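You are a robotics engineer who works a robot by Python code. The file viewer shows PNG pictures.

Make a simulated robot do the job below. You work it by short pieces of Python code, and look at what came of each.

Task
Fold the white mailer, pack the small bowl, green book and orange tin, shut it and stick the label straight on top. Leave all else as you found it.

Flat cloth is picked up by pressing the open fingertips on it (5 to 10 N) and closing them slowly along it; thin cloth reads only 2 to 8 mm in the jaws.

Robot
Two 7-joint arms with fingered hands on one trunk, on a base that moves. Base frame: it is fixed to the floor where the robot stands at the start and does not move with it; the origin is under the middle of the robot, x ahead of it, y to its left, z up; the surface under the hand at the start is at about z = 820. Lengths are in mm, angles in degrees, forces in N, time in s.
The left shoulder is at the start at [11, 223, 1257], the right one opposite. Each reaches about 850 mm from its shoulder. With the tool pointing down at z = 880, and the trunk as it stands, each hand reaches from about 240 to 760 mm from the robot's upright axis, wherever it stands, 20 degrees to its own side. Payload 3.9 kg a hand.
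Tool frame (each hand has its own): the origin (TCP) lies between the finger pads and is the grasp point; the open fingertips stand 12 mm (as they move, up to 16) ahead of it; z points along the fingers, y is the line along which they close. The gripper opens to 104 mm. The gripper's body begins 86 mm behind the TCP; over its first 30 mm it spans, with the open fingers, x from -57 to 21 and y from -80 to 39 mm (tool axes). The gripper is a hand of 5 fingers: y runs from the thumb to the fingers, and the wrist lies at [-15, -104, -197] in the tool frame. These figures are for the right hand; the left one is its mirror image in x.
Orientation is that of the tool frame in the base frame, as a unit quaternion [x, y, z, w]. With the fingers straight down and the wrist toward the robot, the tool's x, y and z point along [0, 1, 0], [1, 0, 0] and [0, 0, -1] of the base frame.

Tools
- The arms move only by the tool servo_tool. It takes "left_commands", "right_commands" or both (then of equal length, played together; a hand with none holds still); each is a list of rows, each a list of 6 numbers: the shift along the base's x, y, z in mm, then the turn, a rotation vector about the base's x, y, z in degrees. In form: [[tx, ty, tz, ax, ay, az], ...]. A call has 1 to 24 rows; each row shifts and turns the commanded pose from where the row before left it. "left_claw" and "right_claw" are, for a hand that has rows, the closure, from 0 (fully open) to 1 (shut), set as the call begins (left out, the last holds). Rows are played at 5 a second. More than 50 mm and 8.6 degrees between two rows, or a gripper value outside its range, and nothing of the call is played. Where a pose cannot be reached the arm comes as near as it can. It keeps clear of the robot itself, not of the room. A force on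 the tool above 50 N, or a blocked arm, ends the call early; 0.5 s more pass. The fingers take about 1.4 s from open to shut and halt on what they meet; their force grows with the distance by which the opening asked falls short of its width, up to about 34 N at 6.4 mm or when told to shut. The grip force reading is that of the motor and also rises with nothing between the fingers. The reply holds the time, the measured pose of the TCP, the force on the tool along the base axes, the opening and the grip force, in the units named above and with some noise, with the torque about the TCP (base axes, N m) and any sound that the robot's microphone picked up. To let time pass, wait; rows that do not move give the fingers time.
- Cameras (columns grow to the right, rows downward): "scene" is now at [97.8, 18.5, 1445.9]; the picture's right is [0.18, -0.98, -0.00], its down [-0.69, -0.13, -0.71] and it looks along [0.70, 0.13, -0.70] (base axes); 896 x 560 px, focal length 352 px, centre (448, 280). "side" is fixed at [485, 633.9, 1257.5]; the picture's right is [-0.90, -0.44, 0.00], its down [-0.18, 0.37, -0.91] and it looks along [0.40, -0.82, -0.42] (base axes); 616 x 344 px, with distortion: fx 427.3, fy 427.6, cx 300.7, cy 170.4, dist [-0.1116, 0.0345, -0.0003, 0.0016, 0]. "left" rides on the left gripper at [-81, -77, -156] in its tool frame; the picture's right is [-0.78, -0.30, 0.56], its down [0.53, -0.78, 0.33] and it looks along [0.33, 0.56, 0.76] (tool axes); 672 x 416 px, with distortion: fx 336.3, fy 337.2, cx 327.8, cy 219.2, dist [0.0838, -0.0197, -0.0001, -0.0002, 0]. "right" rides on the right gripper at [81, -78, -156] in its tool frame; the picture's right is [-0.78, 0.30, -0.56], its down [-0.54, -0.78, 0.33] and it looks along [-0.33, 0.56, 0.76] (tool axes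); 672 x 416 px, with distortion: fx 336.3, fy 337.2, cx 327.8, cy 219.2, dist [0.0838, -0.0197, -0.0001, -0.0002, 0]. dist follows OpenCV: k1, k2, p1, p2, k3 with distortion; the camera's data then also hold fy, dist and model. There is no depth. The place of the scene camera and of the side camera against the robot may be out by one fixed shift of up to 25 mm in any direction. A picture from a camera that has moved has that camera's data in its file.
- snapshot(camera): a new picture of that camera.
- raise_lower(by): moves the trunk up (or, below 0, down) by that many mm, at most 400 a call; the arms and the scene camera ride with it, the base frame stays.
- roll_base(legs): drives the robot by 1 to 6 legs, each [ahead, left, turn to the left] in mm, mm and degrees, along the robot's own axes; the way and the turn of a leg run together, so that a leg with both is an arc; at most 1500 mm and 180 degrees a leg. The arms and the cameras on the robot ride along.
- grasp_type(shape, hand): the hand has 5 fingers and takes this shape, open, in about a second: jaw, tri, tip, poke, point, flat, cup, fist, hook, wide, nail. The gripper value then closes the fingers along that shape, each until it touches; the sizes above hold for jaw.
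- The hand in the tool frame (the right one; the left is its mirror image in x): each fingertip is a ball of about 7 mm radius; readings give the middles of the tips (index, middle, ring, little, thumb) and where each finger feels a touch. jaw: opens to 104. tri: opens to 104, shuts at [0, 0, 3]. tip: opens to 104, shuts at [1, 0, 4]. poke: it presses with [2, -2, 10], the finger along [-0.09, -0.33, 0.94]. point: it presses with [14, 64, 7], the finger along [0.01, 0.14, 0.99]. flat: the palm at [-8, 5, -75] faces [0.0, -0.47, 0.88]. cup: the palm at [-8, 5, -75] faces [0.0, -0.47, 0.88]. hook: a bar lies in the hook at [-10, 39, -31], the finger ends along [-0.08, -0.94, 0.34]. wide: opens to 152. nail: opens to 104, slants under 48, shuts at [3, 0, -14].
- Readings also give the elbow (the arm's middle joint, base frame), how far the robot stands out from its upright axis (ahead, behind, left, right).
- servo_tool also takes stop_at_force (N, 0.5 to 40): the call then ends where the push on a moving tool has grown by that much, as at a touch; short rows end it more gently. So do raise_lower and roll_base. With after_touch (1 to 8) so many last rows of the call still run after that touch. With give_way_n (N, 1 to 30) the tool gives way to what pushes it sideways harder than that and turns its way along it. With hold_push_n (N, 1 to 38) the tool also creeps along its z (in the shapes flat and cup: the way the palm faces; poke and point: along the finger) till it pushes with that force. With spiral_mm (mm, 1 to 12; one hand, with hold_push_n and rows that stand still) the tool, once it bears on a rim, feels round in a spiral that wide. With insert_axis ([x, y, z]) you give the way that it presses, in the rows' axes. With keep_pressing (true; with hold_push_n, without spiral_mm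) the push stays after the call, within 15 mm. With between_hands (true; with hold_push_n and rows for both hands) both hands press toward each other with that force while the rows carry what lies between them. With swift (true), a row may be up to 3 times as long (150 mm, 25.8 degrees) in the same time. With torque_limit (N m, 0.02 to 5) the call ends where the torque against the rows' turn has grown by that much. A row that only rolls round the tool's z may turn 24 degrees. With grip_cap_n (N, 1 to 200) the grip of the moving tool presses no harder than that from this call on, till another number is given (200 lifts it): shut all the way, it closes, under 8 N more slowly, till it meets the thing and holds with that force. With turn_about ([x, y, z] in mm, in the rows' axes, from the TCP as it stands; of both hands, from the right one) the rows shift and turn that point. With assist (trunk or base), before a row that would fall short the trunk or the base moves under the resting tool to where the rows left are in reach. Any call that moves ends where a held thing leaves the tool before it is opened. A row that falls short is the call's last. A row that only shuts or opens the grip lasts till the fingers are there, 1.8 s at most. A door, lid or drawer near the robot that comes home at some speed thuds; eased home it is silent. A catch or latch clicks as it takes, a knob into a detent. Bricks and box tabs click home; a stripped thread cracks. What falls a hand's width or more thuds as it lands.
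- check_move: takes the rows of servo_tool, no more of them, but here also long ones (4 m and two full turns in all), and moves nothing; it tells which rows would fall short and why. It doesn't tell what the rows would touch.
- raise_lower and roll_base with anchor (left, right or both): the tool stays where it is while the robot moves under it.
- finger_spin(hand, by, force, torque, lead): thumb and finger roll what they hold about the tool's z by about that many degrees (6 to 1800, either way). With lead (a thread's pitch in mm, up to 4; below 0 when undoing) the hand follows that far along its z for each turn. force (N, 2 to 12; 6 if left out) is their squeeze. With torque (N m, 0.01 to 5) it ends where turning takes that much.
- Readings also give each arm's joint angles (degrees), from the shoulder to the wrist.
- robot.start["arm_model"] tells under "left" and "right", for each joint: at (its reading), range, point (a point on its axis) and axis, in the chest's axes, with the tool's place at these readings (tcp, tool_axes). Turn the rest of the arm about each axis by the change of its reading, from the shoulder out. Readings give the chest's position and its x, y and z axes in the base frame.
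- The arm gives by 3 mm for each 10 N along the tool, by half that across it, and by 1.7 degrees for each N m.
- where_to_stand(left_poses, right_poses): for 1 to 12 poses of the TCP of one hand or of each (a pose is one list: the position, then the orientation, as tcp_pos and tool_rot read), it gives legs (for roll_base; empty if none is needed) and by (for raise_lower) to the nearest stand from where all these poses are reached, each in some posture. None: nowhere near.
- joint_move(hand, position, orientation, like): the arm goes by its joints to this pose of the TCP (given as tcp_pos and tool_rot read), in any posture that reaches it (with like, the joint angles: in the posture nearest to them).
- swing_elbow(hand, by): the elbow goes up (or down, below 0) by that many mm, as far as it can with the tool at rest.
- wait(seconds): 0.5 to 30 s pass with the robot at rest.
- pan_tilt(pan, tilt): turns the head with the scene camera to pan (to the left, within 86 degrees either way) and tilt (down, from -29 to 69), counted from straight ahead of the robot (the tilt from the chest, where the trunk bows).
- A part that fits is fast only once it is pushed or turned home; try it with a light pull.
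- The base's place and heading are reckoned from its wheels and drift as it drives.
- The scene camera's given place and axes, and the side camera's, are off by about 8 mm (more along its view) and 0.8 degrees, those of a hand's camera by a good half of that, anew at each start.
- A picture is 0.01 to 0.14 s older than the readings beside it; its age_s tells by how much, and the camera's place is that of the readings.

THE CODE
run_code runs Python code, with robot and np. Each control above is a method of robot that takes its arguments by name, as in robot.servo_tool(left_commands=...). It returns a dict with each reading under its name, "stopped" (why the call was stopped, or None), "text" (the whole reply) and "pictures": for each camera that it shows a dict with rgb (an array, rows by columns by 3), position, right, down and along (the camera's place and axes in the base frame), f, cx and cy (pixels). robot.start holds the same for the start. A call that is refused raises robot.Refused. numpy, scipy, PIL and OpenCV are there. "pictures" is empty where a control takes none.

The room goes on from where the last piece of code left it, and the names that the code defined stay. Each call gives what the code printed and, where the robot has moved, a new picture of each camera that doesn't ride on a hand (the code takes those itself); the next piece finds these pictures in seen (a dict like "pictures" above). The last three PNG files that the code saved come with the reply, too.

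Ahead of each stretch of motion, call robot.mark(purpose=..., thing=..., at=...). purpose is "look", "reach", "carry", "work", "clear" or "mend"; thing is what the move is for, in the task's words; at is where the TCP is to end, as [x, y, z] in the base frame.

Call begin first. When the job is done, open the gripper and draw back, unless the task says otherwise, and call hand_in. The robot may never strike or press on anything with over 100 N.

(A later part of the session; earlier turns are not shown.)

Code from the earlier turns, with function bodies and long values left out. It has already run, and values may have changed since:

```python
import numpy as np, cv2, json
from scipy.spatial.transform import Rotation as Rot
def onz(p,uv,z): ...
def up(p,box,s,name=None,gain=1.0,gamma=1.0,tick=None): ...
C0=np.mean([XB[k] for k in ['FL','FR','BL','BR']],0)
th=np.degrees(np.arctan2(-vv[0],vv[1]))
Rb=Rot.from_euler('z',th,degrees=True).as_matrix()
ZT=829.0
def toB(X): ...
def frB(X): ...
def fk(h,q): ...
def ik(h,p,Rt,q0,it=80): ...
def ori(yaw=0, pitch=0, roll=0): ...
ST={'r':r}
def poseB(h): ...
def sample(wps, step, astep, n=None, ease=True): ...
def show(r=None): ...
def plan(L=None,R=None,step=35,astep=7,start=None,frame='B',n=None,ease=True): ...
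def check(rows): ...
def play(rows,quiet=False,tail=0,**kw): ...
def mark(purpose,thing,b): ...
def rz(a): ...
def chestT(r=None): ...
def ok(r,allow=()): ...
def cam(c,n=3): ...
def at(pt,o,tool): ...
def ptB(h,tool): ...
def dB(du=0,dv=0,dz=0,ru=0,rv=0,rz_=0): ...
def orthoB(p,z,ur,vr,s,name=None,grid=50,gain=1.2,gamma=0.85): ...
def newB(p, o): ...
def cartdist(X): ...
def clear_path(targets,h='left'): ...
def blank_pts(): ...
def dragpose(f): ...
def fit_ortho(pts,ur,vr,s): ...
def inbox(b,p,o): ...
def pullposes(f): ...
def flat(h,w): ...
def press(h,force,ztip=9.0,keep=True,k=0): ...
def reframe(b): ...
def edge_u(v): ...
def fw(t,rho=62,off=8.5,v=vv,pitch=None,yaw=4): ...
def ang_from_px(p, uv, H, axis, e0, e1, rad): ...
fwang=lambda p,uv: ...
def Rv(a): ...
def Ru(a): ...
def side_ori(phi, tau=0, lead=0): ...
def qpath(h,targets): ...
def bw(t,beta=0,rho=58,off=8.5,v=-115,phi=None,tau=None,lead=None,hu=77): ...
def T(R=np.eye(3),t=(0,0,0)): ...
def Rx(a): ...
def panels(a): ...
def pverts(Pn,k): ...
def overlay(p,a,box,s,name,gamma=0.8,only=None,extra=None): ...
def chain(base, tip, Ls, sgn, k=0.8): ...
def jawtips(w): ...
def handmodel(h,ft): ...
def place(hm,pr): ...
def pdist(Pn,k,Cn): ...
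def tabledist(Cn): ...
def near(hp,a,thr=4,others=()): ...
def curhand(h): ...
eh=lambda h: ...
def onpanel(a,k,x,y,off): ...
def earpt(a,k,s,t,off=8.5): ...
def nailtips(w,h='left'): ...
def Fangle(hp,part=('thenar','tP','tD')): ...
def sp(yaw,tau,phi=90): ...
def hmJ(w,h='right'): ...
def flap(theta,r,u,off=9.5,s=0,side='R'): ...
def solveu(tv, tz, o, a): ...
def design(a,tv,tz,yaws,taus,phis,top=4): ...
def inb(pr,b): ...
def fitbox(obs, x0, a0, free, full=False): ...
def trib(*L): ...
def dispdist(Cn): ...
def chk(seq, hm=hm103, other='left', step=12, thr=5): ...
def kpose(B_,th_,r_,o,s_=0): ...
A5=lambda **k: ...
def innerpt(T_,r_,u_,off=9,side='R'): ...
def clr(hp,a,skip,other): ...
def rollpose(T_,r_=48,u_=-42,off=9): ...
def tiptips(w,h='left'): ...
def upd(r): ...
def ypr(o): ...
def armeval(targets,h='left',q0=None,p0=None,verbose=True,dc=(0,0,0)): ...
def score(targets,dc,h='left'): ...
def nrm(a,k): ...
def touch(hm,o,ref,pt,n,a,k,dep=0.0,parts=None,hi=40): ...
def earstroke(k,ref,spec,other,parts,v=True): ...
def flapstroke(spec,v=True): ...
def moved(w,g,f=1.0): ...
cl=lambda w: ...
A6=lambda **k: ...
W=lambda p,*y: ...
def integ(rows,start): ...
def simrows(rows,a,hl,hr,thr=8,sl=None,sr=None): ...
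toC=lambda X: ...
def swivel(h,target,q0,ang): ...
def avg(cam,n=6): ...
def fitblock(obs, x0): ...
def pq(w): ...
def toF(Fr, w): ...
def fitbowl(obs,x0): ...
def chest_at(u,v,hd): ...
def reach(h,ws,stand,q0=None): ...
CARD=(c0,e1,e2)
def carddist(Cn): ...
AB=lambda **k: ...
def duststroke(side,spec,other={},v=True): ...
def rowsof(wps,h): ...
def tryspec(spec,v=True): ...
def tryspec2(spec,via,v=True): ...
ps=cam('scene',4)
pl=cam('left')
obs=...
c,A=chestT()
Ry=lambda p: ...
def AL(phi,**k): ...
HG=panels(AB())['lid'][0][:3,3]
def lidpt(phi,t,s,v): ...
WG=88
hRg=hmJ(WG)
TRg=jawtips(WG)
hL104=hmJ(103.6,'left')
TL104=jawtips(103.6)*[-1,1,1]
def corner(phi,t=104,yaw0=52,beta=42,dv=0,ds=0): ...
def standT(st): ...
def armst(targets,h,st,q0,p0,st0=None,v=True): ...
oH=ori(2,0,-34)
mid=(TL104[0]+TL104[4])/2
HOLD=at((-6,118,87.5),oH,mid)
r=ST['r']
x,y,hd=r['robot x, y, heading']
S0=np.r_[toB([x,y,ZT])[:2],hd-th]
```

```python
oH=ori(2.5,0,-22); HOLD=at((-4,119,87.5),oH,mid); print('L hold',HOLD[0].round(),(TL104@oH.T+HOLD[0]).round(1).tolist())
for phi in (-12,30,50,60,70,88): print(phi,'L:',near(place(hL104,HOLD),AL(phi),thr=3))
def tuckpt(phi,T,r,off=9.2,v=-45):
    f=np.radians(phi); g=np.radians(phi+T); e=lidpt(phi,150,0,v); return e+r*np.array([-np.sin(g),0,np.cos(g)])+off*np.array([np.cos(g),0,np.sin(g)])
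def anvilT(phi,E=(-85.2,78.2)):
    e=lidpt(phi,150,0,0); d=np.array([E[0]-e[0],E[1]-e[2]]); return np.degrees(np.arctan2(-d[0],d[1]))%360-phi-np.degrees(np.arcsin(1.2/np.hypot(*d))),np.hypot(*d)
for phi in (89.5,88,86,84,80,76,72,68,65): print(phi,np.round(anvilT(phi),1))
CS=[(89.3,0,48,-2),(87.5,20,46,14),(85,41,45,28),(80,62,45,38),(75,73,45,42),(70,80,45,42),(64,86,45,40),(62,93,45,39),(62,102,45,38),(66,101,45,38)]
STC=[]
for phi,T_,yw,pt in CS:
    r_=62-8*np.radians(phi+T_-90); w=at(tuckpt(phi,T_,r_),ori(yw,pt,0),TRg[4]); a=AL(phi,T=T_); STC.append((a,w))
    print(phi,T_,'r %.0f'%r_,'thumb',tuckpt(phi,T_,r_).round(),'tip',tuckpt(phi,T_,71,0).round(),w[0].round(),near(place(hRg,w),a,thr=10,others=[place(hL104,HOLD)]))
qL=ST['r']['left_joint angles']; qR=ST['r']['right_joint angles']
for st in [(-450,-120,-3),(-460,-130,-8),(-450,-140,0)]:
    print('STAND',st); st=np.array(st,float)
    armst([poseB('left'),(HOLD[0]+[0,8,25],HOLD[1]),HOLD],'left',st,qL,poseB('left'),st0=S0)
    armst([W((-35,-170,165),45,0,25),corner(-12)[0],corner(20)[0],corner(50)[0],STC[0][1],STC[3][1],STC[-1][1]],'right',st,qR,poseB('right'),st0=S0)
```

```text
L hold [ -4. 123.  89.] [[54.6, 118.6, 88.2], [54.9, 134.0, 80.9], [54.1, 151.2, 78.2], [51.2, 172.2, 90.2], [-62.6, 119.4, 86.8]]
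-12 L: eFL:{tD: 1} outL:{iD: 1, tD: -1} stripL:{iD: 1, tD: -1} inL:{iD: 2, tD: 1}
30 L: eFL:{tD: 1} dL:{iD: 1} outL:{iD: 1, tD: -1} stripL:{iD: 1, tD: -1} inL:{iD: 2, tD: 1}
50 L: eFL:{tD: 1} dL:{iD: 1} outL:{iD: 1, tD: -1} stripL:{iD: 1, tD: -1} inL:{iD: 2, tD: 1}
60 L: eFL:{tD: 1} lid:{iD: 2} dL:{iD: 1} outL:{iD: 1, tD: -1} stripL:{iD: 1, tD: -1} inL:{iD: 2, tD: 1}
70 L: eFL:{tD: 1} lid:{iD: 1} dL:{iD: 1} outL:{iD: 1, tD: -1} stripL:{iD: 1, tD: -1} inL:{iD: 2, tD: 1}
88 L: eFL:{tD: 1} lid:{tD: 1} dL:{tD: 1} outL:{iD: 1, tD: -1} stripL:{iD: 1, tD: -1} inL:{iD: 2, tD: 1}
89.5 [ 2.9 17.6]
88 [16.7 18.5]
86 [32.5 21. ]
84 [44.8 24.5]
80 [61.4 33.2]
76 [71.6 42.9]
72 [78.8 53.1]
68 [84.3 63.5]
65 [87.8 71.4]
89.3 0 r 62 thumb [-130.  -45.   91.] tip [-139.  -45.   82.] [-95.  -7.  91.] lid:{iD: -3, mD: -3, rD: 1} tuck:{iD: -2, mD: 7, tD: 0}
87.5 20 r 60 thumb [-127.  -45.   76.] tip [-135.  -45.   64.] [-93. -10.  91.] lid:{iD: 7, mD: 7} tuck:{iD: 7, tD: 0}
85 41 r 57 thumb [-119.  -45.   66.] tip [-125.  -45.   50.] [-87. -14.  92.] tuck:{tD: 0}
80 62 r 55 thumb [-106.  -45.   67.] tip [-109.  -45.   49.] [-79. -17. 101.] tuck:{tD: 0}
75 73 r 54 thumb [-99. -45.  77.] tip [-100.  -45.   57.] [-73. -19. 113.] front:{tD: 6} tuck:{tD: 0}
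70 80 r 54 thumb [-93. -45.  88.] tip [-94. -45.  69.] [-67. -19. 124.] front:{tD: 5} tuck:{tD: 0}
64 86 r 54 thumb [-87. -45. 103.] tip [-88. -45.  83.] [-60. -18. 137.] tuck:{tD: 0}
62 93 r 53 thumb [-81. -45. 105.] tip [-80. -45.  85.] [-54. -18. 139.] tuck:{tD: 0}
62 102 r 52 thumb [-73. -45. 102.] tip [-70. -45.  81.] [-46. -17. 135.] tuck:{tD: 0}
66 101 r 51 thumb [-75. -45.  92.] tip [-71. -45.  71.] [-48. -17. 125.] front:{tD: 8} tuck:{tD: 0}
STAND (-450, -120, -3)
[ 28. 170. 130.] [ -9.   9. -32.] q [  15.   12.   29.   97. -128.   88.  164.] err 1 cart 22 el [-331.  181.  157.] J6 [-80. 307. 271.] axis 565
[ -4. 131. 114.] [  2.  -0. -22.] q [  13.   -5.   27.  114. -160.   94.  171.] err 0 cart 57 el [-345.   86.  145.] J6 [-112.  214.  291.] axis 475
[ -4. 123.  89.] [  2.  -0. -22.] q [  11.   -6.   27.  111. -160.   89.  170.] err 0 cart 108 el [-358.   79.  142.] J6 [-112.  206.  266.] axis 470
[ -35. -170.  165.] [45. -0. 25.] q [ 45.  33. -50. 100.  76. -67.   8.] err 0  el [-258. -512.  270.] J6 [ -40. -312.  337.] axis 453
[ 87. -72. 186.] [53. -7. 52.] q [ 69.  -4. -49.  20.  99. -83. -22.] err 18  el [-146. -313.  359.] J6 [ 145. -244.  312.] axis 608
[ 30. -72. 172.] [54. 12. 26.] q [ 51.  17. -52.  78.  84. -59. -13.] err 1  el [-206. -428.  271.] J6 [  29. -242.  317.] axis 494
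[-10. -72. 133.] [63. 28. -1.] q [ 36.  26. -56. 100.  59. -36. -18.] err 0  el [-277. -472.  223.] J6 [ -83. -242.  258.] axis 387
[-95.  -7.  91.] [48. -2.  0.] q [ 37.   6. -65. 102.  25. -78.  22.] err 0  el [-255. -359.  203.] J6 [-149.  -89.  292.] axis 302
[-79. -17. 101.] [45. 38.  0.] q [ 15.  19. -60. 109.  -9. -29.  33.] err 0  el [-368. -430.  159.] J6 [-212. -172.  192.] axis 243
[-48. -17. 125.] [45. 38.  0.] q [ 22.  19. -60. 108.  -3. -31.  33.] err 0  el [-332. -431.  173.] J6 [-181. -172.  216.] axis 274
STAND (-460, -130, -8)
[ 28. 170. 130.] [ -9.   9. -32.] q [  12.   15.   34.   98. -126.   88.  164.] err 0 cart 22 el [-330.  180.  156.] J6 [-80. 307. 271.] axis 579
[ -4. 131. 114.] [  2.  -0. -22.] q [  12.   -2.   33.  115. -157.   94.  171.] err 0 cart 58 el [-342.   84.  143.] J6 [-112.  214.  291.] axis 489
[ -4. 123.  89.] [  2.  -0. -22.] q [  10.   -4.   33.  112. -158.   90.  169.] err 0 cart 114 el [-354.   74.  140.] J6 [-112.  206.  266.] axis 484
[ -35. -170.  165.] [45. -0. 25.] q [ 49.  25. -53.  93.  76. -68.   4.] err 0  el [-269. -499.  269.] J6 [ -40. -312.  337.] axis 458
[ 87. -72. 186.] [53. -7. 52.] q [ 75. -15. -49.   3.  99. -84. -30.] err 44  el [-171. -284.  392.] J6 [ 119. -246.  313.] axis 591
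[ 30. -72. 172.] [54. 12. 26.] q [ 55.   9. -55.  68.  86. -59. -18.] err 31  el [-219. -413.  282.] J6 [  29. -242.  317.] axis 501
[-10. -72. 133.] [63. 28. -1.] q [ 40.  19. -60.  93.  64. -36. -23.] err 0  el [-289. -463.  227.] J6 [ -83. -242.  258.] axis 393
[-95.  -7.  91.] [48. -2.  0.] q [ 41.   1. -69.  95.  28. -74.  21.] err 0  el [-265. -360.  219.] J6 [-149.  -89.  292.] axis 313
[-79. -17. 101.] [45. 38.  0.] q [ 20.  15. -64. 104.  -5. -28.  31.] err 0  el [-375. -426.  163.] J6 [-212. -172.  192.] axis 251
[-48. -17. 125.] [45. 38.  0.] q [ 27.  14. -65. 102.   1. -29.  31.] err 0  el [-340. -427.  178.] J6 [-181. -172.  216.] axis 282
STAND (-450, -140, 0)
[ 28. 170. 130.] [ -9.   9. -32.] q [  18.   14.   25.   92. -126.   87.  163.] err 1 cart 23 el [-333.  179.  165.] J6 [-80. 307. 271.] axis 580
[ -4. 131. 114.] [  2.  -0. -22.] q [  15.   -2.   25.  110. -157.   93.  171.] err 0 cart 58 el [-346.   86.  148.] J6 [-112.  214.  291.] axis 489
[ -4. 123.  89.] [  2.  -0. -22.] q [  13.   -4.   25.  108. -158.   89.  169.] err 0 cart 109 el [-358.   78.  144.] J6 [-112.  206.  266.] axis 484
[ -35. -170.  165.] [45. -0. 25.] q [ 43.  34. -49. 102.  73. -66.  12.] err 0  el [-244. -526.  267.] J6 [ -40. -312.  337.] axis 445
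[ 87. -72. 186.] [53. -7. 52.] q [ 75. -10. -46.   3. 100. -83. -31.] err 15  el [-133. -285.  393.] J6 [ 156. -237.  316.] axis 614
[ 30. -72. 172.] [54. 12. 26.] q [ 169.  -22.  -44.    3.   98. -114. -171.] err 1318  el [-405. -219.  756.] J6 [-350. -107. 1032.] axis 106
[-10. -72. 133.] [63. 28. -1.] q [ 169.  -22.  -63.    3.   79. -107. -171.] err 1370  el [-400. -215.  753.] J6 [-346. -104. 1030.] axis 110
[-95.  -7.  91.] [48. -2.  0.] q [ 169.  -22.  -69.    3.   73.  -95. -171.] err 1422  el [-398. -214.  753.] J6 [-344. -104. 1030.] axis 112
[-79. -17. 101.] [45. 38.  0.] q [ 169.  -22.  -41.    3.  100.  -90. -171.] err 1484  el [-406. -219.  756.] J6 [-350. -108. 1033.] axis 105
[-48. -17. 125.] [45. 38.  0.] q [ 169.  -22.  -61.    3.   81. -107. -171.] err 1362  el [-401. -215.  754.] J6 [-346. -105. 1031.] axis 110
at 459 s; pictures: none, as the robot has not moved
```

```python
def corner(phi,t=104,yaw0=48,beta=30,p0=0,dv=0,w=None,ang=9):
    T_=jawtips(w or WG); o0=Ry(p0)@ori(yaw0,0,beta); d=o0@(T_[4]-T_[0]); s=-d[0]-8.5
    p=lidpt(phi,t,s,-110-1.2-8+s*np.sin(np.radians(ang))+dv); return at(p,Ry(phi)@o0,T_[4]),s
for w_,yaw0,beta,p0 in [(80,48,30,0),(80,48,24,0),(80,48,36,10),(70,42,28,0),(70,42,36,12),(88,52,30,0)]:
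    w,s=corner(-12,100,yaw0,beta,p0,w=w_); hp=place(hmJ(w_),w)
    print(w_,yaw0,beta,p0,w[0].round(),ypr(w[1]),'s %.0f'%s,(jawtips(w_)@w[1].T+w[0])[[0,4]].round().tolist(),near(hp,AL(-12,dR=99),thr=12),'J6',(w[0]+w[1]@[-15,-104,-197]).round())
oH=ori(-90,1,0); HOLD=at((-12,119,87.3),oH,TL104[1]); print('L hold',HOLD[0].round(),(TL104@oH.T+HOLD[0]).round(1).tolist())
for phi in (-12,30,60,88): print(phi,'L:',near(place(hL104,HOLD),AL(phi),thr=3))
LW=(HOLD[0]+[0,16,20],HOLD[1])
q=armst([LW],'left',S0,qL,poseB('left'))
for st in [(-450,-120,-3),(-455,-125,-5)]:
    st=np.array(st,float); armst([LW,HOLD],'left',st,q,LW,st0=S0)
```

```text
80 48 30 0 [ 86. -77. 182.] [49. -8. 39.] s 50 [[112.0, -38.0, 177.0], [54.0, -111.0, 187.0]] lid:{iM: 7, iD: 0, mD: 12} dR:{tP: 10, tD: 0} tuck:{thenar: 9, palm: 0} J6 [ 133. -229.  339.]
80 48 24 0 [ 86. -77. 182.] [49. -8. 33.] s 50 [[112.0, -38.0, 176.0], [54.0, -111.0, 187.0]] lid:{iP: 10, iM: 6, iD: 1} dR:{tP: 9, tD: 0} tuck:{iP: 8, thenar: 4, palm: -10} J6 [ 123. -217.  352.]
80 48 36 10 [ 88. -77. 187.] [48. -1. 37.] s 49 [[114.0, -38.0, 187.0], [55.0, -112.0, 187.0]] lid:{iP: 10, iM: 6, iD: 1} dR:{tP: 11, tD: 0} tuck:{iP: 8, iM: 10, palm: -5} J6 [ 119. -240.  337.]
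70 42 28 0 [ 86. -84. 182.] [43. -9. 36.] s 50 [[112.0, -51.0, 177.0], [54.0, -111.0, 187.0]] lid:{iM: 8, iD: 0, mD: 11} dR:{tP: 11, tD: 0} tuck:{iP: 11, palm: -2} J6 [ 114. -232.  347.]
70 42 36 12 [ 88. -84. 189.] [42. -0. 36.] s 48 [[115.0, -51.0, 189.0], [56.0, -112.0, 187.0]] lid:{iP: 10, iM: 6, iD: 0, mD: 12} dR:{tD: 0} tuck:{iP: 4, iM: 10, palm: -3} J6 [  97. -249.  339.]
88 52 30 0 [ 87. -72. 182.] [53. -7. 40.] s 50 [[112.0, -28.0, 177.0], [55.0, -111.0, 187.0]] lid:{iP: 12, iM: 6, iD: 0, thenar: 11} dR:{thenar: 12, tP: 8, tD: 0} tuck:{thenar: 3, palm: -2} J6 [ 144. -222.  337.]
L hold [-23. 178.  90.] [[-29.0, 120.0, 88.3], [-12.0, 119.0, 87.3], [5.0, 119.1, 91.3], [20.0, 121.4, 110.3], [-23.0, 237.0, 87.2]]
-12 L: outL:{iD: 1, mD: 1} stripL:{iD: 1, mD: 0} inL:{mD: 2}
30 L: dL:{rD: 2, lM: 3, lD: 3} outL:{iD: 1, mD: 1} stripL:{iD: 1, mD: 0} inL:{mD: 2}
60 L: dL:{iD: 3, mD: 2, rD: 2} outL:{iD: 1, mD: 1} stripL:{iD: 1, mD: 0} inL:{mD: 2}
88 L: lid:{mD: 2} dL:{mD: 2} outL:{iD: 1, mD: 1} stripL:{iD: 1, mD: 0} inL:{mD: 2}
[-23. 194. 110.] [-90.   1.   0.] q [-39.  41.  34. 128. -93.  85. 114.] err 0 cart 10 el [-290.  403.  261.] J6 [ -8. 302. 306.] axis 478
[-23. 194. 110.] [-90.   1.   0.] q [ 31.  54. -29.  85. -84.  84. 104.] err 0 cart 101 el [-305.  363.  295.] J6 [ -8. 302. 306.] axis 611
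[-23. 178.  90.] [-90.   1.   0.] q [ 31.  53. -32.  84. -85.  81. 104.] err 0 cart 120 el [-302.  358.  290.] J6 [ -8. 286. 286.] axis 600
[-23. 194. 110.] [-90.   1.   0.] q [ 28.  56. -26.  85. -83.  84. 104.] err 0 cart 101 el [-305.  362.  299.] J6 [ -8. 302. 306.] axis 618
[-23. 178.  90.] [-90.   1.   0.] q [ 28.  55. -30.  85. -84.  80. 104.] err 0 cart 123 el [-302.  357.  294.] J6 [ -8. 286. 286.] axis 607
at 459 s; pictures: none, as the robot has not moved
```

```python
for w_,yaw0,beta,p0 in [(50,24,45,0),(50,24,50,10),(52,24,55,18),(56,30,48,8),(56,30,55,15),(60,33,50,10),(64,36,50,10)]:
    w,s=corner(-12,108,yaw0,beta,p0,w=w_); hp=place(hmJ(w_),w)
    print(w_,yaw0,beta,p0,w[0].round(),ypr(w[1]),'s %.0f'%s,(jawtips(w_)@w[1].T+w[0])[[0,1,4]].round().tolist(),near(hp,AL(-12,dR=99),thr=14),'J6',(w[0]+w[1]@[-15,-104,-197]).round())
```

```text
50 24 45 0 [  88. -100.  190.] [ 24. -11.  50.] s 48 [[114.0, -81.0, 186.0], [116.0, -91.0, 173.0], [58.0, -112.0, 194.0]] lid:{iM: 11, iD: 0, mD: 6, rD: 12} dR:{rD: 13, tD: 0} J6 [  81. -279.  323.]
50 24 50 10 [  90. -100.  195.] [24. -2. 51.] s 47 [[116.0, -82.0, 196.0], [120.0, -91.0, 183.0], [59.0, -112.0, 194.0]] lid:{iM: 10, iD: 0, mD: 7} dR:{tD: 0} tuck:{iM: 14} J6 [  64. -289.  311.]
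52 24 55 18 [  91. -100.  199.] [24.  5. 53.] s 46 [[118.0, -81.0, 204.0], [123.0, -90.0, 191.0], [60.0, -112.0, 194.0]] lid:{iP: 14, iM: 8, iD: 0, mD: 9} dR:{tD: 0} tuck:{iP: 12, iM: 9, iD: 10} J6 [  55. -298.  296.]
56 30 48 8 [ 89. -95. 194.] [30. -3. 50.] s 49 [[116.0, -72.0, 194.0], [121.0, -82.0, 181.0], [57.0, -112.0, 195.0]] lid:{iM: 10, iD: 1, mD: 8} dR:{tD: 0} J6 [  85. -283.  315.]
56 30 55 15 [ 90. -96. 197.] [30.  3. 53.] s 47 [[117.0, -73.0, 202.0], [123.0, -81.0, 188.0], [59.0, -112.0, 194.0]] lid:{iM: 9, iD: 1, mD: 9} dR:{tD: 0} tuck:{iM: 12, iD: 12} J6 [  80. -295.  298.]
60 33 50 10 [ 89. -93. 195.] [33. -2. 51.] s 50 [[116.0, -67.0, 197.0], [122.0, -76.0, 183.0], [56.0, -111.0, 195.0]] lid:{iM: 9, iD: 0, mD: 9} dR:{tD: 0} tuck:{iM: 14} J6 [  93. -284.  310.]
64 36 50 10 [ 89. -90. 195.] [36. -2. 51.] s 50 [[116.0, -62.0, 197.0], [122.0, -70.0, 183.0], [56.0, -111.0, 195.0]] lid:{iM: 10, iD: 0, mD: 9} dR:{tD: 0} tuck:{iM: 14} J6 [ 103. -281.  310.]
at 459 s; pictures: none, as the robot has not moved
```

```python
WA=56; hRa=hmJ(WA); TRa=jawtips(WA)
oH=ori(-90,1,0); HOLD=at((6,119,87.3),oH,TL104[1]); LW=(HOLD[0]+[0,14,20],HOLD[1]); hpL=place(hL104,HOLD)
def mkA():
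    return [(AL(phi,dR=99),corner(phi,t,30,48,p0,w=WA)[0]) for phi,t,p0 in [(-12,106,12),(0,106,9),(13,107,5),(26,108,1),(40,109,-3)]]
STA=mkA()
def rep(S,hm,T_,thr=8):
    for a,w in S: print('phi %.0f T %.0f'%(a['L']-3.9,a.get('T',0)),w[0].round(),ypr(w[1]),'ix,th',(T_@w[1].T+w[0])[[0,4]].round().tolist(),near(place(hm,w),a,thr=thr,others=[hpL]))
rep(STA,hRa,TRa)
def onlid(phi,t,v,y,hm=hRg,T_=TRg,**k):
    a=AL(phi,**k); w,part,_=touch(hm,ori(*y),T_[0],lidpt(phi,t,-8,v),nrm(a,'lid'),a,['lid','tuck'],parts=('i','m','r','l')); return a,w
def mkB(): return [onlid(50,110,-68,(38,30,26)),onlid(68,110,-64,(36,15,26)),onlid(85,110,-58,(36,2,27)),onlid(86,110,20,(26,2,30))]
STB=mkB(); rep(STB,hRg,TRg)
def mkC(v=58):
    S=[]
    for phi,T_,yw,pt in [(89.3,0,20,6),(87.5,20,20,20),(85,41,20,33),(80,62,20,43),(75,73,20,47),(70,80,20,47),(64,86,20,45),(62,93,20,44),(62,102,20,43),(66,101,20,43)]:
        r_=62-8*np.radians(phi+T_-90); S.append((AL(phi,T=T_),at(tuckpt(phi,T_,r_,v=v),ori(yw,pt,30),TRg[4])))
    return S
STC=mkC(); rep(STC,hRg,TRg)
st=np.array((-455,-120,-5.)); RW=W((-10,-172,180),33,0,40)
EX=[W((-14,-52,108),24,0,2),W((-44,-84,138),40,0,12),W((-40,-150,165),38,0,30),RW]
q=armst(EX,'right',S0,qR,poseB('right'))
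armst([RW]+[w for a,w in STA[::2]+STB+STC[::3]],'right',st,q,RW,st0=S0)
hR15=hmJ(15); a0=AB(L=-8,dL=91,dR=81)
chk([(a0,poseB('right'))]+[(a0,w) for w in EX],hm=hR15,other=None,thr=8)
```

```text
phi -12 T 0 [ 89. -96. 194.] [30. -0. 48.] ix,th [[116.0, -73.0, 196.0], [58.0, -112.0, 192.0]] lid:{iD: 0} dR:{tD: 0}
phi 0 T 0 [ 65. -95. 191.] [30.  8. 43.] ix,th [[91.0, -72.0, 198.0], [34.0, -112.0, 185.0]] lid:{iD: 1} dR:{tD: 0}
phi 13 T 0 [ 40. -95. 183.] [31. 16. 39.] ix,th [[65.0, -72.0, 194.0], [10.0, -111.0, 172.0]] lid:{iD: 0, mD: 8} dR:{tD: 0}
phi 26 T 0 [ 18. -95. 170.] [33. 23. 34.] ix,th [[40.0, -72.0, 184.0], [-10.0, -111.0, 154.0]] lid:{iD: 0, mD: 7} dR:{tD: 0}
phi 40 T 0 [ -2. -95. 151.] [36. 31. 27.] ix,th [[18.0, -72.0, 168.0], [-26.0, -111.0, 130.0]] lid:{iD: 1, mD: 6} dR:{tD: 0}
phi 50 T 0 [ -27. -100.  130.] [38. 30. 26.] ix,th [[3.0, -68.0, 155.0], [-62.0, -126.0, 103.0]] lid:{iM: 8, iD: 0, mD: 3, rD: 8}
phi 68 T 0 [-51. -98. 117.] [36. 15. 26.] ix,th [[-16.0, -64.0, 130.0], [-91.0, -126.0, 102.0]] lid:{iD: 3, mD: 0, rD: 0}
phi 85 T 0 [-62. -93. 105.] [36.  2. 27.] ix,th [[-26.0, -58.0, 107.0], [-104.0, -122.0, 101.0]] lid:{mD: 3, rD: 0}
phi 86 T 0 [-68.  -8. 105.] [26.  2. 30.] ix,th [[-26.0, 20.0, 107.0], [-115.0, -30.0, 102.0]] lid:{mD: 4, rD: 0} tuck:{tD: 0}
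phi 89 T 0 [-82.  74.  98.] [20.  6. 30.] ix,th [[-37.0, 98.0, 103.0], [-130.0, 58.0, 91.0]] lid:{mD: 6, rD: 1} tuck:{tD: 0} hand:iD-iD 23
phi 88 T 20 [-82.  73.  96.] [20. 20. 30.] ix,th [[-40.0, 96.0, 113.0], [-127.0, 58.0, 76.0]] tuck:{tD: 0}
phi 85 T 41 [-79.  71.  95.] [20. 33. 30.] ix,th [[-42.0, 92.0, 123.0], [-119.0, 58.0, 66.0]] tuck:{tD: 0}
phi 80 T 62 [-72.  69. 104.] [20. 43. 30.] ix,th [[-40.0, 88.0, 138.0], [-106.0, 58.0, 67.0]] tuck:{tD: 0}
phi 75 T 73 [-67.  68. 116.] [20. 47. 30.] ix,th [[-37.0, 87.0, 153.0], [-99.0, 58.0, 77.0]] front:{tD: 6} tuck:{tD: 0}
phi 70 T 80 [-61.  68. 127.] [20. 47. 30.] ix,th [[-32.0, 87.0, 164.0], [-93.0, 58.0, 88.0]] front:{tD: 5} tuck:{tD: 0}
phi 64 T 86 [-54.  69. 140.] [20. 45. 30.] ix,th [[-23.0, 87.0, 176.0], [-87.0, 58.0, 103.0]] tuck:{tD: 0}
phi 62 T 93 [-47.  69. 142.] [20. 44. 30.] ix,th [[-15.0, 88.0, 177.0], [-81.0, 58.0, 105.0]] tuck:{tD: 0}
phi 62 T 102 [-39.  69. 138.] [20. 43. 30.] ix,th [[-7.0, 88.0, 173.0], [-73.0, 58.0, 102.0]] tuck:{tD: 0}
phi 66 T 101 [-41.  69. 128.] [20. 43. 30.] ix,th [[-9.0, 88.0, 163.0], [-75.0, 58.0, 92.0]] front:{tD: 8} tuck:{tD: 0}
[-14. -52. 108.] [24. -0.  2.] q [ 30.  10. -70. 119.  13. -87.  38.] err 0  el [-222. -364.  183.] J6 [-100. -114.  305.] axis 212
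[-44. -84. 138.] [40. -0. 12.] q [ 36.  23. -65. 126.  42. -76.  27.] err 0  el [-226. -440.  217.] J6 [ -88. -194.  328.] axis 252
[ -40. -150.  165.] [38. -0. 30.] q [ 37.  37. -55. 121.  73. -65.  18.] err 0  el [-265. -505.  252.] J6 [ -54. -302.  328.] axis 344
[ -10. -172.  180.] [33. -0. 40.] q [ 38.  38. -51. 113.  86. -62.  14.] err 0  el [-268. -511.  257.] J6 [ -22. -345.  321.] axis 396
[ -10. -172.  180.] [33. -0. 40.] q [ 46.  32. -49.  91.  86. -60.  12.] err 0  el [-270. -513.  271.] J6 [ -22. -345.  321.] axis 488
[ 89. -96. 194.] [30. -0. 48.] q [ 56.  11. -48.  59.  91. -60.   4.] err 0  el [-198. -408.  292.] J6 [  77. -283.  315.] axis 557
[ 40. -95. 183.] [31. 16. 39.] q [ 44.  21. -49.  85.  80. -46.   4.] err 0  el [-252. -458.  248.] J6 [  -9. -283.  295.] axis 475
[ -2. -95. 151.] [36. 31. 27.] q [ 32.  26. -50.  97.  72. -29.  -8.] err 0  el [-313. -480.  212.] J6 [ -84. -283.  240.] axis 405
[ -27. -100.  130.] [38. 30. 26.] q [ 29.  29. -51. 100.  71. -29.  -9.] err 0  el [-329. -490.  208.] J6 [-104. -287.  226.] axis 388
[-51. -98. 117.] [36. 15. 26.] q [ 30.  26. -51. 104.  55. -46.  14.] err 0  el [-318. -480.  209.] J6 [-110. -264.  255.] axis 374
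[-62. -93. 105.] [36.  2. 27.] q [ 36.  23. -54. 101.  56. -58.  21.] err 0  el [-290. -463.  218.] J6 [ -91. -241.  270.] axis 384
[-68.  -8. 105.] [26.  2. 30.] q [ 33.  12. -58.  99.  36. -58.  41.] err 0  el [-286. -399.  196.] J6 [-118. -157.  265.] axis 339
[-82.  74.  98.] [20.  6. 30.] q [ 30.   0. -64.  94.  16. -56.  55.] err 0  el [-295. -333.  182.] J6 [-157.  -72.  249.] axis 302
[-72.  69. 104.] [20. 43. 30.] q [ 11.   3. -57.  92. -29. -15.  61.] err 0  el [-395. -340.  141.] J6 [-210. -100.  152.] axis 246
[-54.  69. 140.] [20. 45. 30.] q [ 16.   4. -59.  95. -26. -18.  62.] err 0  el [-368. -347.  148.] J6 [-194. -101.  182.] axis 262
[-41.  69. 128.] [20. 43. 30.] q [ 19.   3. -60.  91. -24. -18.  63.] err 0  el [-354. -346.  153.] J6 [-179. -100.  177.] axis 277
[ -43. -106.  147.] dR:{lP: 8, lM: 8}
at 459 s; pictures: none, as the robot has not moved
```

```python
st=np.array((-465,-105,-2.))
LT=[W((36,192,128),-36,6,-33),W((22,196,120),-66,3,-20),LW]
q=armst(LT,'left',S0,qL,poseB('left')); armst([LW,HOLD],'left',st,q,LW,st0=S0)
chk([(a0,poseB('left'))]+[(a0,w) for w in LT],hm=hL104,other=None,thr=12)
def mkC(v=52):
    S=[]
    for phi,T_,yw,pt in [(89.3,0,22,5),(87.5,20,22,17),(85,41,22,29),(80,62,22,37),(75,73,22,40),(70,80,22,40),(64,86,22,40),(62,93,22,39),(62,102,22,38),(66,101,22,38)]:
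        r_=62-8*np.radians(phi+T_-90); S.append((AL(phi,T=T_),at(tuckpt(phi,T_,r_,v=v),ori(yw,pt,24),TRg[4])))
    return S
STC=mkC(); rep(STC,hRg,TRg,thr=12)
EX=[W((-16,-52,108),24,0,2),W((-50,-84,138),40,0,12),W((-46,-150,165),38,0,30),RW]
q=armst(EX,'right',S0,qR,poseB('right'),v=False)
armst([RW]+[w for a,w in STA[::4]+STB[2:]+STC[::3]],'right',st,q,RW,st0=S0)
chk([(a0,poseB('right'))]+[(a0,w) for w in EX],hm=hR15,other=None,thr=10)
rows=plan(L=LT,R=EX,step=30,astep=7); print(len(rows['left_commands'])); check(rows)
ws=robot.where_to_stand(left_poses=[list(frB(HOLD[0]))+list(Rot.from_matrix(Rb@HOLD[1]).as_quat())],right_poses=[list(frB(w[0]))+list(Rot.from_matrix(Rb@w[1]).as_quat()) for a,w in STA[::4]+STB[2:]+STC[::3]]); print(ws['text'])
```

```text
[ 36. 192. 128.] [-36.   6. -33.] q [-25.  27.  42. 115. -93.  87. 158.] err 0 cart 13 el [-282.  333.  194.] J6 [  9. 360. 274.] axis 535
[ 22. 196. 120.] [-66.   3. -20.] q [-31.  48.  30. 114. -84.  82. 139.] err 0 cart 55 el [-241.  414.  268.] J6 [ 50. 333. 295.] axis 540
[ -5. 192. 110.] [-90.   1.   0.] q [-39.  48.  31. 126. -91.  79. 116.] err 0 cart 128 el [-266.  422.  283.] J6 [ 10. 300. 306.] axis 488
[ -5. 192. 110.] [-90.   1.   0.] q [ 40.  48. -36.  77. -86.  85. 103.] err 0 cart 129 el [-288.  356.  296.] J6 [ 10. 300. 306.] axis 624
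[ -5. 178.  90.] [-90.   1.   0.] q [ 40.  47. -39.  76. -86.  81. 103.] err 0 cart 127 el [-286.  352.  292.] J6 [ 10. 286. 286.] axis 615
phi 89 T 0 [-82.  70.  97.] [22.  5. 24.] ix,th [[-38.0, 95.0, 101.0], [-130.0, 52.0, 91.0]] lid:{mD: 5, rD: 2} tuck:{tD: 0} hand:iD-iD 25
phi 88 T 20 [-82.  69.  93.] [22. 17. 24.] ix,th [[-40.0, 94.0, 107.0], [-127.0, 52.0, 76.0]] lid:{mD: 9, rD: 6} tuck:{tD: 0}
phi 85 T 41 [-78.  68.  92.] [22. 29. 24.] ix,th [[-39.0, 90.0, 116.0], [-119.0, 52.0, 66.0]] lid:{rD: 11} tuck:{tD: 0}
phi 80 T 62 [-69.  66. 100.] [22. 37. 24.] ix,th [[-34.0, 88.0, 130.0], [-106.0, 52.0, 67.0]] tuck:{tD: 0}
phi 75 T 73 [-63.  65. 111.] [22. 40. 24.] ix,th [[-30.0, 86.0, 143.0], [-99.0, 52.0, 77.0]] front:{tD: 6} tuck:{tD: 0}
phi 70 T 80 [-58.  65. 123.] [22. 40. 24.] ix,th [[-24.0, 86.0, 155.0], [-93.0, 52.0, 88.0]] front:{tD: 5} tuck:{tD: 0}
phi 64 T 86 [-52.  65. 137.] [22. 40. 24.] ix,th [[-18.0, 86.0, 169.0], [-87.0, 52.0, 103.0]] tuck:{tD: 0}
phi 62 T 93 [-45.  66. 139.] [22. 39. 24.] ix,th [[-11.0, 87.0, 170.0], [-81.0, 52.0, 105.0]] tuck:{tD: 0}
phi 62 T 102 [-37.  66. 135.] [22. 38. 24.] ix,th [[-2.0, 87.0, 166.0], [-73.0, 52.0, 102.0]] tuck:{tD: 0}
phi 66 T 101 [-39.  66. 125.] [22. 38. 24.] ix,th [[-4.0, 87.0, 156.0], [-75.0, 52.0, 92.0]] front:{tD: 8} tuck:{tD: 0}
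[ -10. -172.  180.] [33. -0. 40.] q [ 44.  36. -47.  92.  88. -60.  11.] err 0  el [-274. -508.  275.] J6 [ -22. -345.  321.] axis 504
[ 89. -96. 194.] [30. -0. 48.] q [ 55.  16. -46.  60.  91. -61.   3.] err 0  el [-200. -403.  291.] J6 [  77. -283.  315.] axis 571
[ -2. -95. 151.] [36. 31. 27.] q [ 29.  29. -45.  98.  75. -30. -11.] err 0  el [-318. -473.  212.] J6 [ -84. -283.  240.] axis 420
[-62. -93. 105.] [36.  2. 27.] q [ 35.  27. -52. 102.  58. -57.  20.] err 0  el [-293. -463.  223.] J6 [ -91. -241.  270.] axis 398
[-68.  -8. 105.] [26.  2. 30.] q [ 33.  16. -55. 101.  38. -58.  41.] err 0  el [-288. -399.  198.] J6 [-118. -157.  265.] axis 351
[-82.  70.  97.] [22.  5. 24.] q [ 33.   3. -63.  96.  16. -62.  54.] err 0  el [-283. -328.  189.] J6 [-157.  -62.  261.] axis 311
[-69.  66. 100.] [22. 37. 24.] q [ 17.   8. -61.  97. -23. -28.  63.] err 0  el [-362. -351.  151.] J6 [-208.  -92.  176.] axis 257
[-52.  65. 137.] [22. 40. 24.] q [ 21.   8. -61.  99. -21. -30.  62.] err 0  el [-342. -354.  159.] J6 [-194.  -94.  203.] axis 271
[-39.  66. 125.] [22. 38. 24.] q [ 23.   8. -62.  96. -18. -29.  63.] err 0  el [-330. -353.  165.] J6 [-179.  -92.  198.] axis 286
14
CHECK: every row is in reach
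left fingertips at the last pose, as now bent (base frame): [[670.0, 125.0, 927.0], [686.0, 119.0, 927.0], [701.0, 114.0, 931.0], [715.0, 106.0, 943.0], [693.0, 175.0, 927.0]]
right fingertips at the last pose, as now bent (base frame): [[573.0, -186.0, 989.0], [575.0, -199.0, 978.0], [579.0, -213.0, 971.0], [585.0, -232.0, 971.0], [544.0, -199.0, 986.0]]
legs: []
by: 0.0
at 459 s; pictures: scene, side
```

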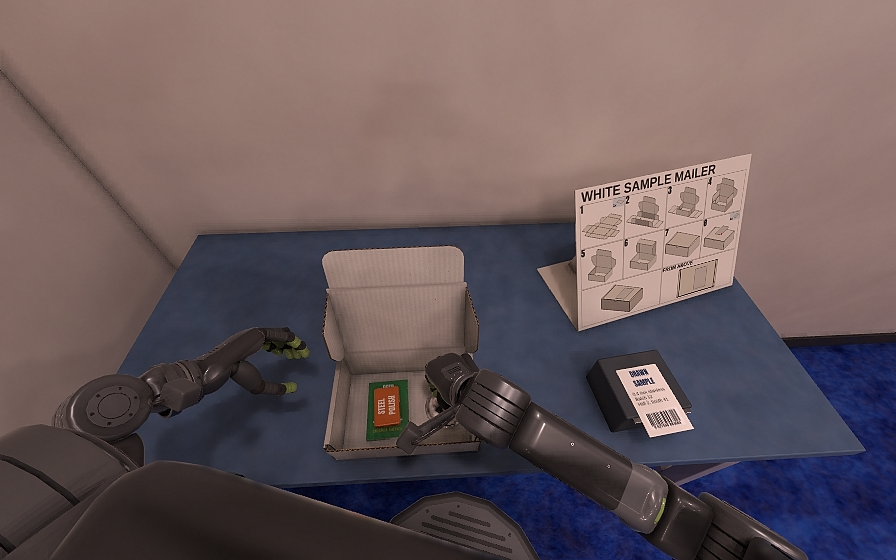

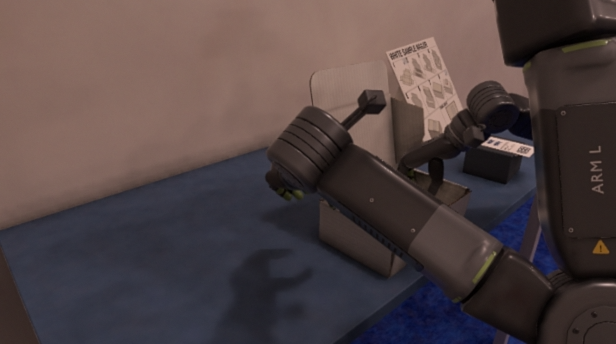

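```python
LT=[W((42,174,128),-26,5,-26),W((26,184,120),-58,2,-15),LW]
q=armst(LT,'left',S0,qL,poseB('left'))
chk([(a0,poseB('left'))]+[(a0,w) for w in LT],hm=hL104,other=None,thr=12)
rows=plan(L=LT,R=EX,step=30,astep=7)
rows['right_commands']=[dB(0,0,9)]+rows['right_commands']; rows['left_commands']=[dB(3,0,0)]+rows['left_commands']; rows['left_commands'][3]=list(np.array(rows['left_commands'][3])-dB(3,0,0))
c=robot.check_move(**rows); print(c['text'][:120]); assert 'every row' in c['text']
mark('clear','small bowl',RW[0])
r=ok(play(rows,left_claw=0.0))
print(r['left_joint angles'],r['left_elbow'],cartdist(np.array(r['left_elbow']))-88); print(r['left_fingertips'])
```

```text
[ 42. 174. 128.] [-26.   5. -26.] q [ -21.   15.   44.  127. -110.   89.  165.] err 0 cart 18 el [-293.  274.  163.] J6 [-21. 316. 289.] axis 481
[ 26. 184. 120.] [-58.   2. -15.] q [-26.  36.  34. 122. -98.  87. 146.] err 0 cart 26 el [-263.  369.  220.] J6 [ 23. 313. 303.] axis 506
[ -5. 192. 110.] [-90.   1.   0.] q [-37.  45.  31. 126. -92.  82. 116.] err 0 cart 84 el [-269.  413.  270.] J6 [ 10. 300. 306.] axis 488
every row is in reach
left fingertips at the last pose, as now bent (base frame): [[669.0, 125.0, 927.0], [685.0, 119.0,
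t 463.7 stopped None
l B [ -5.7 191.9 110.2] ypr [-89.6   0.9   0. ] F [ 0.  -0.1  0.6] M [-0.    0.01  0.04] w 97.9 g 0.2 jaw
r B [  -9.7 -176.3  175.3] ypr [33.1 -0.3 39.8] F [0.1 0.3 0.2] M [-0.05  0.02  0.02] w 14.1 g 0.0 jaw
  | left joints allow a turn about the tool's z of: [200.0, -60.0]
  | right joints allow a turn about the tool's z of: [160.0, -170.0]
  | stops so far: 2
[-30.2, 36.1, 34.0, 125.8, -96.6, 93.5, 114.3] [486.6, 403.9, 1049.5] [78.21967682]
[[-5.7, 58.8, 2.4], [11.2, 58.9, 3.8], [27.8, 60.2, 1.6], [42.5, 57.2, -19.2], [-0.1, -58.8, 1.3]]
at 464 s; pictures: scene, side
```

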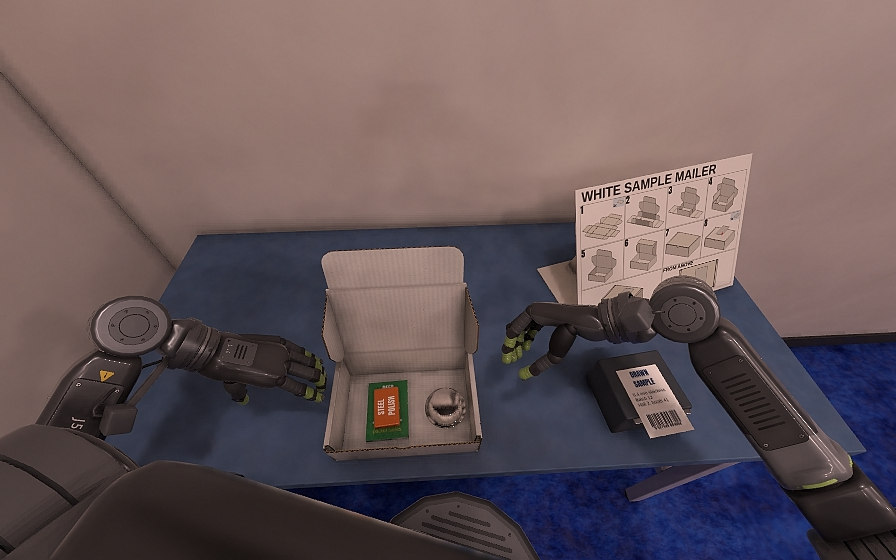

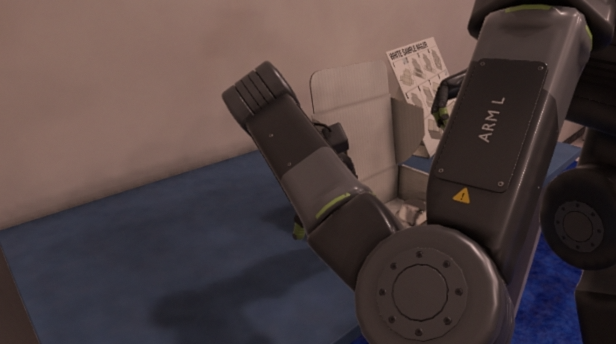

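```python
psA=cam('scene',6); prA=cam('right',3); plA=cam('left',3)
up(psA,(310,235,500,470),4.6,'a.png',gamma=0.75,tick=20)
a0=AB(L=-8,dL=91,dR=81)
overlay(plA,a0,(0,0,672,416),1.6,'b.png',only=['lid','dL','dR','outL','stripL','front'])
overlay(prA,a0,(0,0,672,416),1.6,'c.png',only=['lid','tuck','dL','dR','outR','stripR'])
qL=ST['r']['left_joint angles']; qR=ST['r']['right_joint angles']
armst([poseB('left')],'left',st,qL,poseB('left'),st0=S0);
```

```text
[ -6. 192. 110.] [-90.   1.   0.] q [ 39.  48. -33.  77. -87.  85. 104.] err 0 cart 88 el [-290.  353.  292.] J6 [  8. 300. 306.] axis 623
at 464 s; pictures: a.png, b.png, c.png
```

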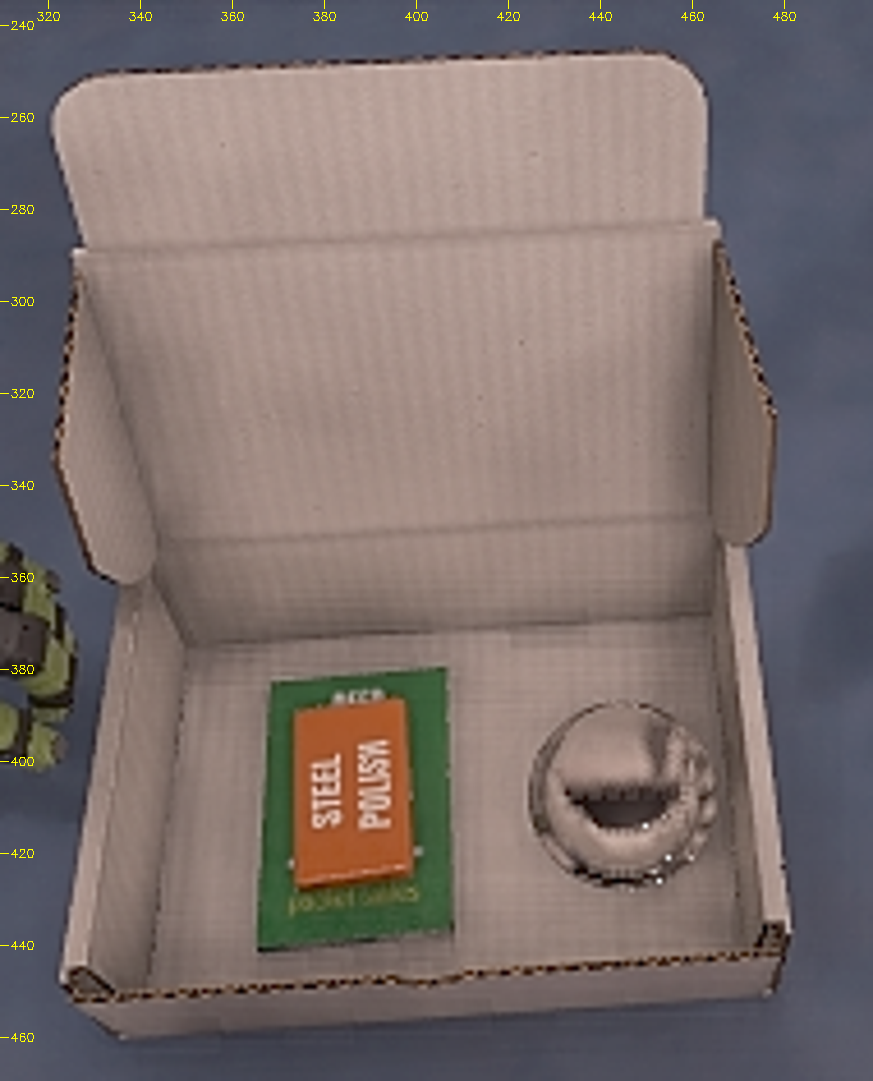

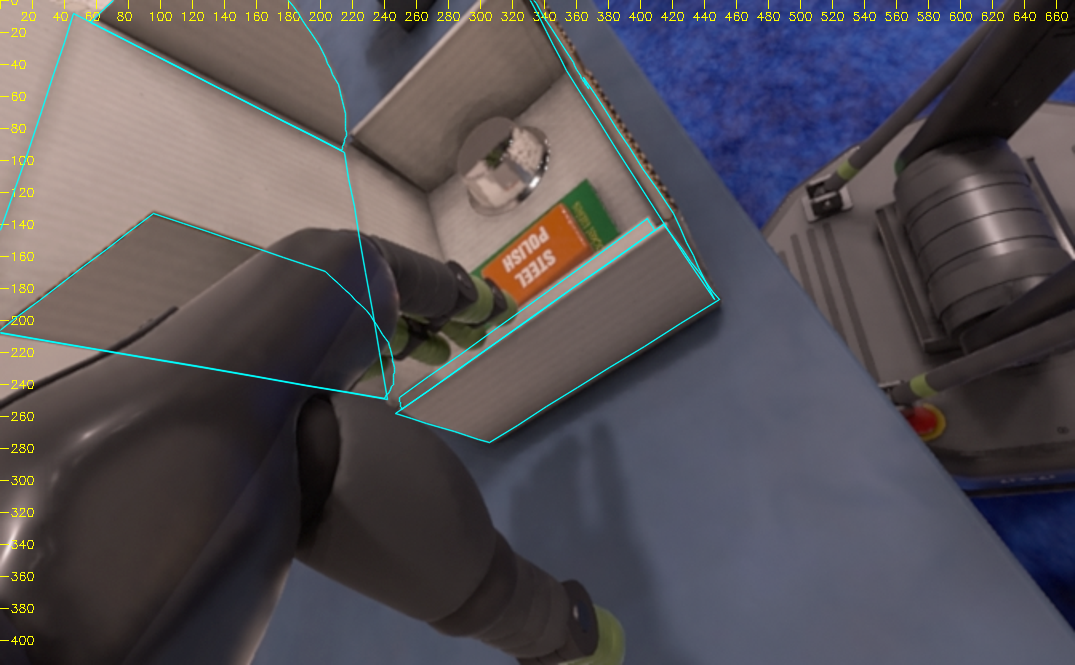

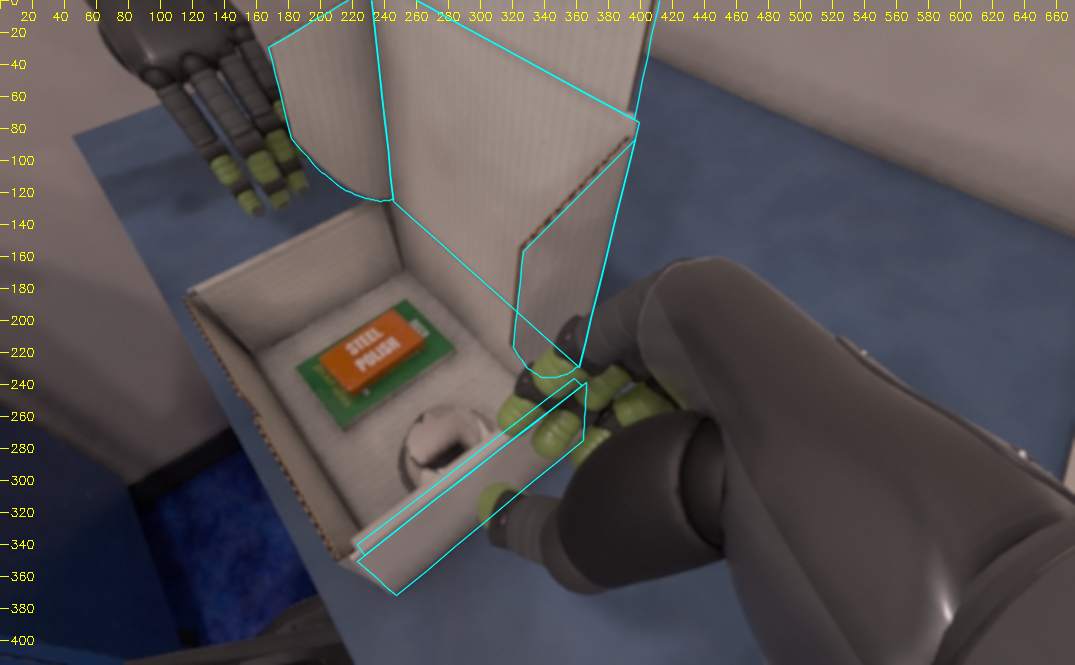

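```python
r=ST['r']; x,y,hd=r['robot x, y, heading']; S0=np.r_[toB([x,y,ZT])[:2],hd-th]
dth=st[2]-S0[2]; al=rz(-(S0[2]+dth/2))@np.r_[st[:2]-S0[:2],0]; leg=[float(al[0]),float(al[1]),float(dth)]; print(S0,leg)
mark('reach','lid of the white mailer',poseB('right')[0])
r=upd(robot.roll_base(legs=[leg],anchor='both')); show(r)
x,y,hd=r['robot x, y, heading']; print(np.r_[toB([x,y,ZT])[:2],hd-th].round(1))
for h in ('left','right'): print(r[h+'_joint angles'],toB(r[h+'_elbow']).round())
print(cartdist(np.array(r['left_elbow']))-88)
ps=cam('scene',4); pl=cam('left',3); prr=cam('right',3)
overlay(ps,a0,(330,180,560,440),4,'a.png',only=['lid','tuck','dL','dR','front','stripL','stripR'])
overlay(pl,a0,(0,0,672,416),1.6,'b.png',only=['lid','dL','dR','outL','stripL','front'])
overlay(prr,a0,(0,0,672,416),1.6,'c.png',only=['lid','tuck','dL','dR','outR','stripR'])
```

```text
[-307.84529667  -70.78002965  -18.66432612] [-148.4688577382512, -61.85147882518233, 16.66432612141978]
t 467.6 stopped None
l B [ -0.4 188.4 109.3] ypr [-90.4   0.7   0. ] F [-0.  -1.5 -1. ] M [0.01 0.   0.03] w 97.9 g 0.1 jaw
r B [  -9.2 -180.   175.7] ypr [32.7 -0.6 39.7] F [-0.7 -0.4 -0.5] M [-0.04 -0.03  0.03] w 14.1 g 0.0 jaw
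  | stops so far: 2
[-463.8  -98.4   -2.7]
[31.4, 36.3, -11.8, 78.6, -103.4, 99.2, 102.9] [-282.  310.  244.]
[37.4, 30.2, -34.4, 92.6, 80.1, -69.3, 10.2] [-283. -486.  239.]
[86.96515467]
at 468 s; pictures: scene, side, a.png, b.png, c.png
```

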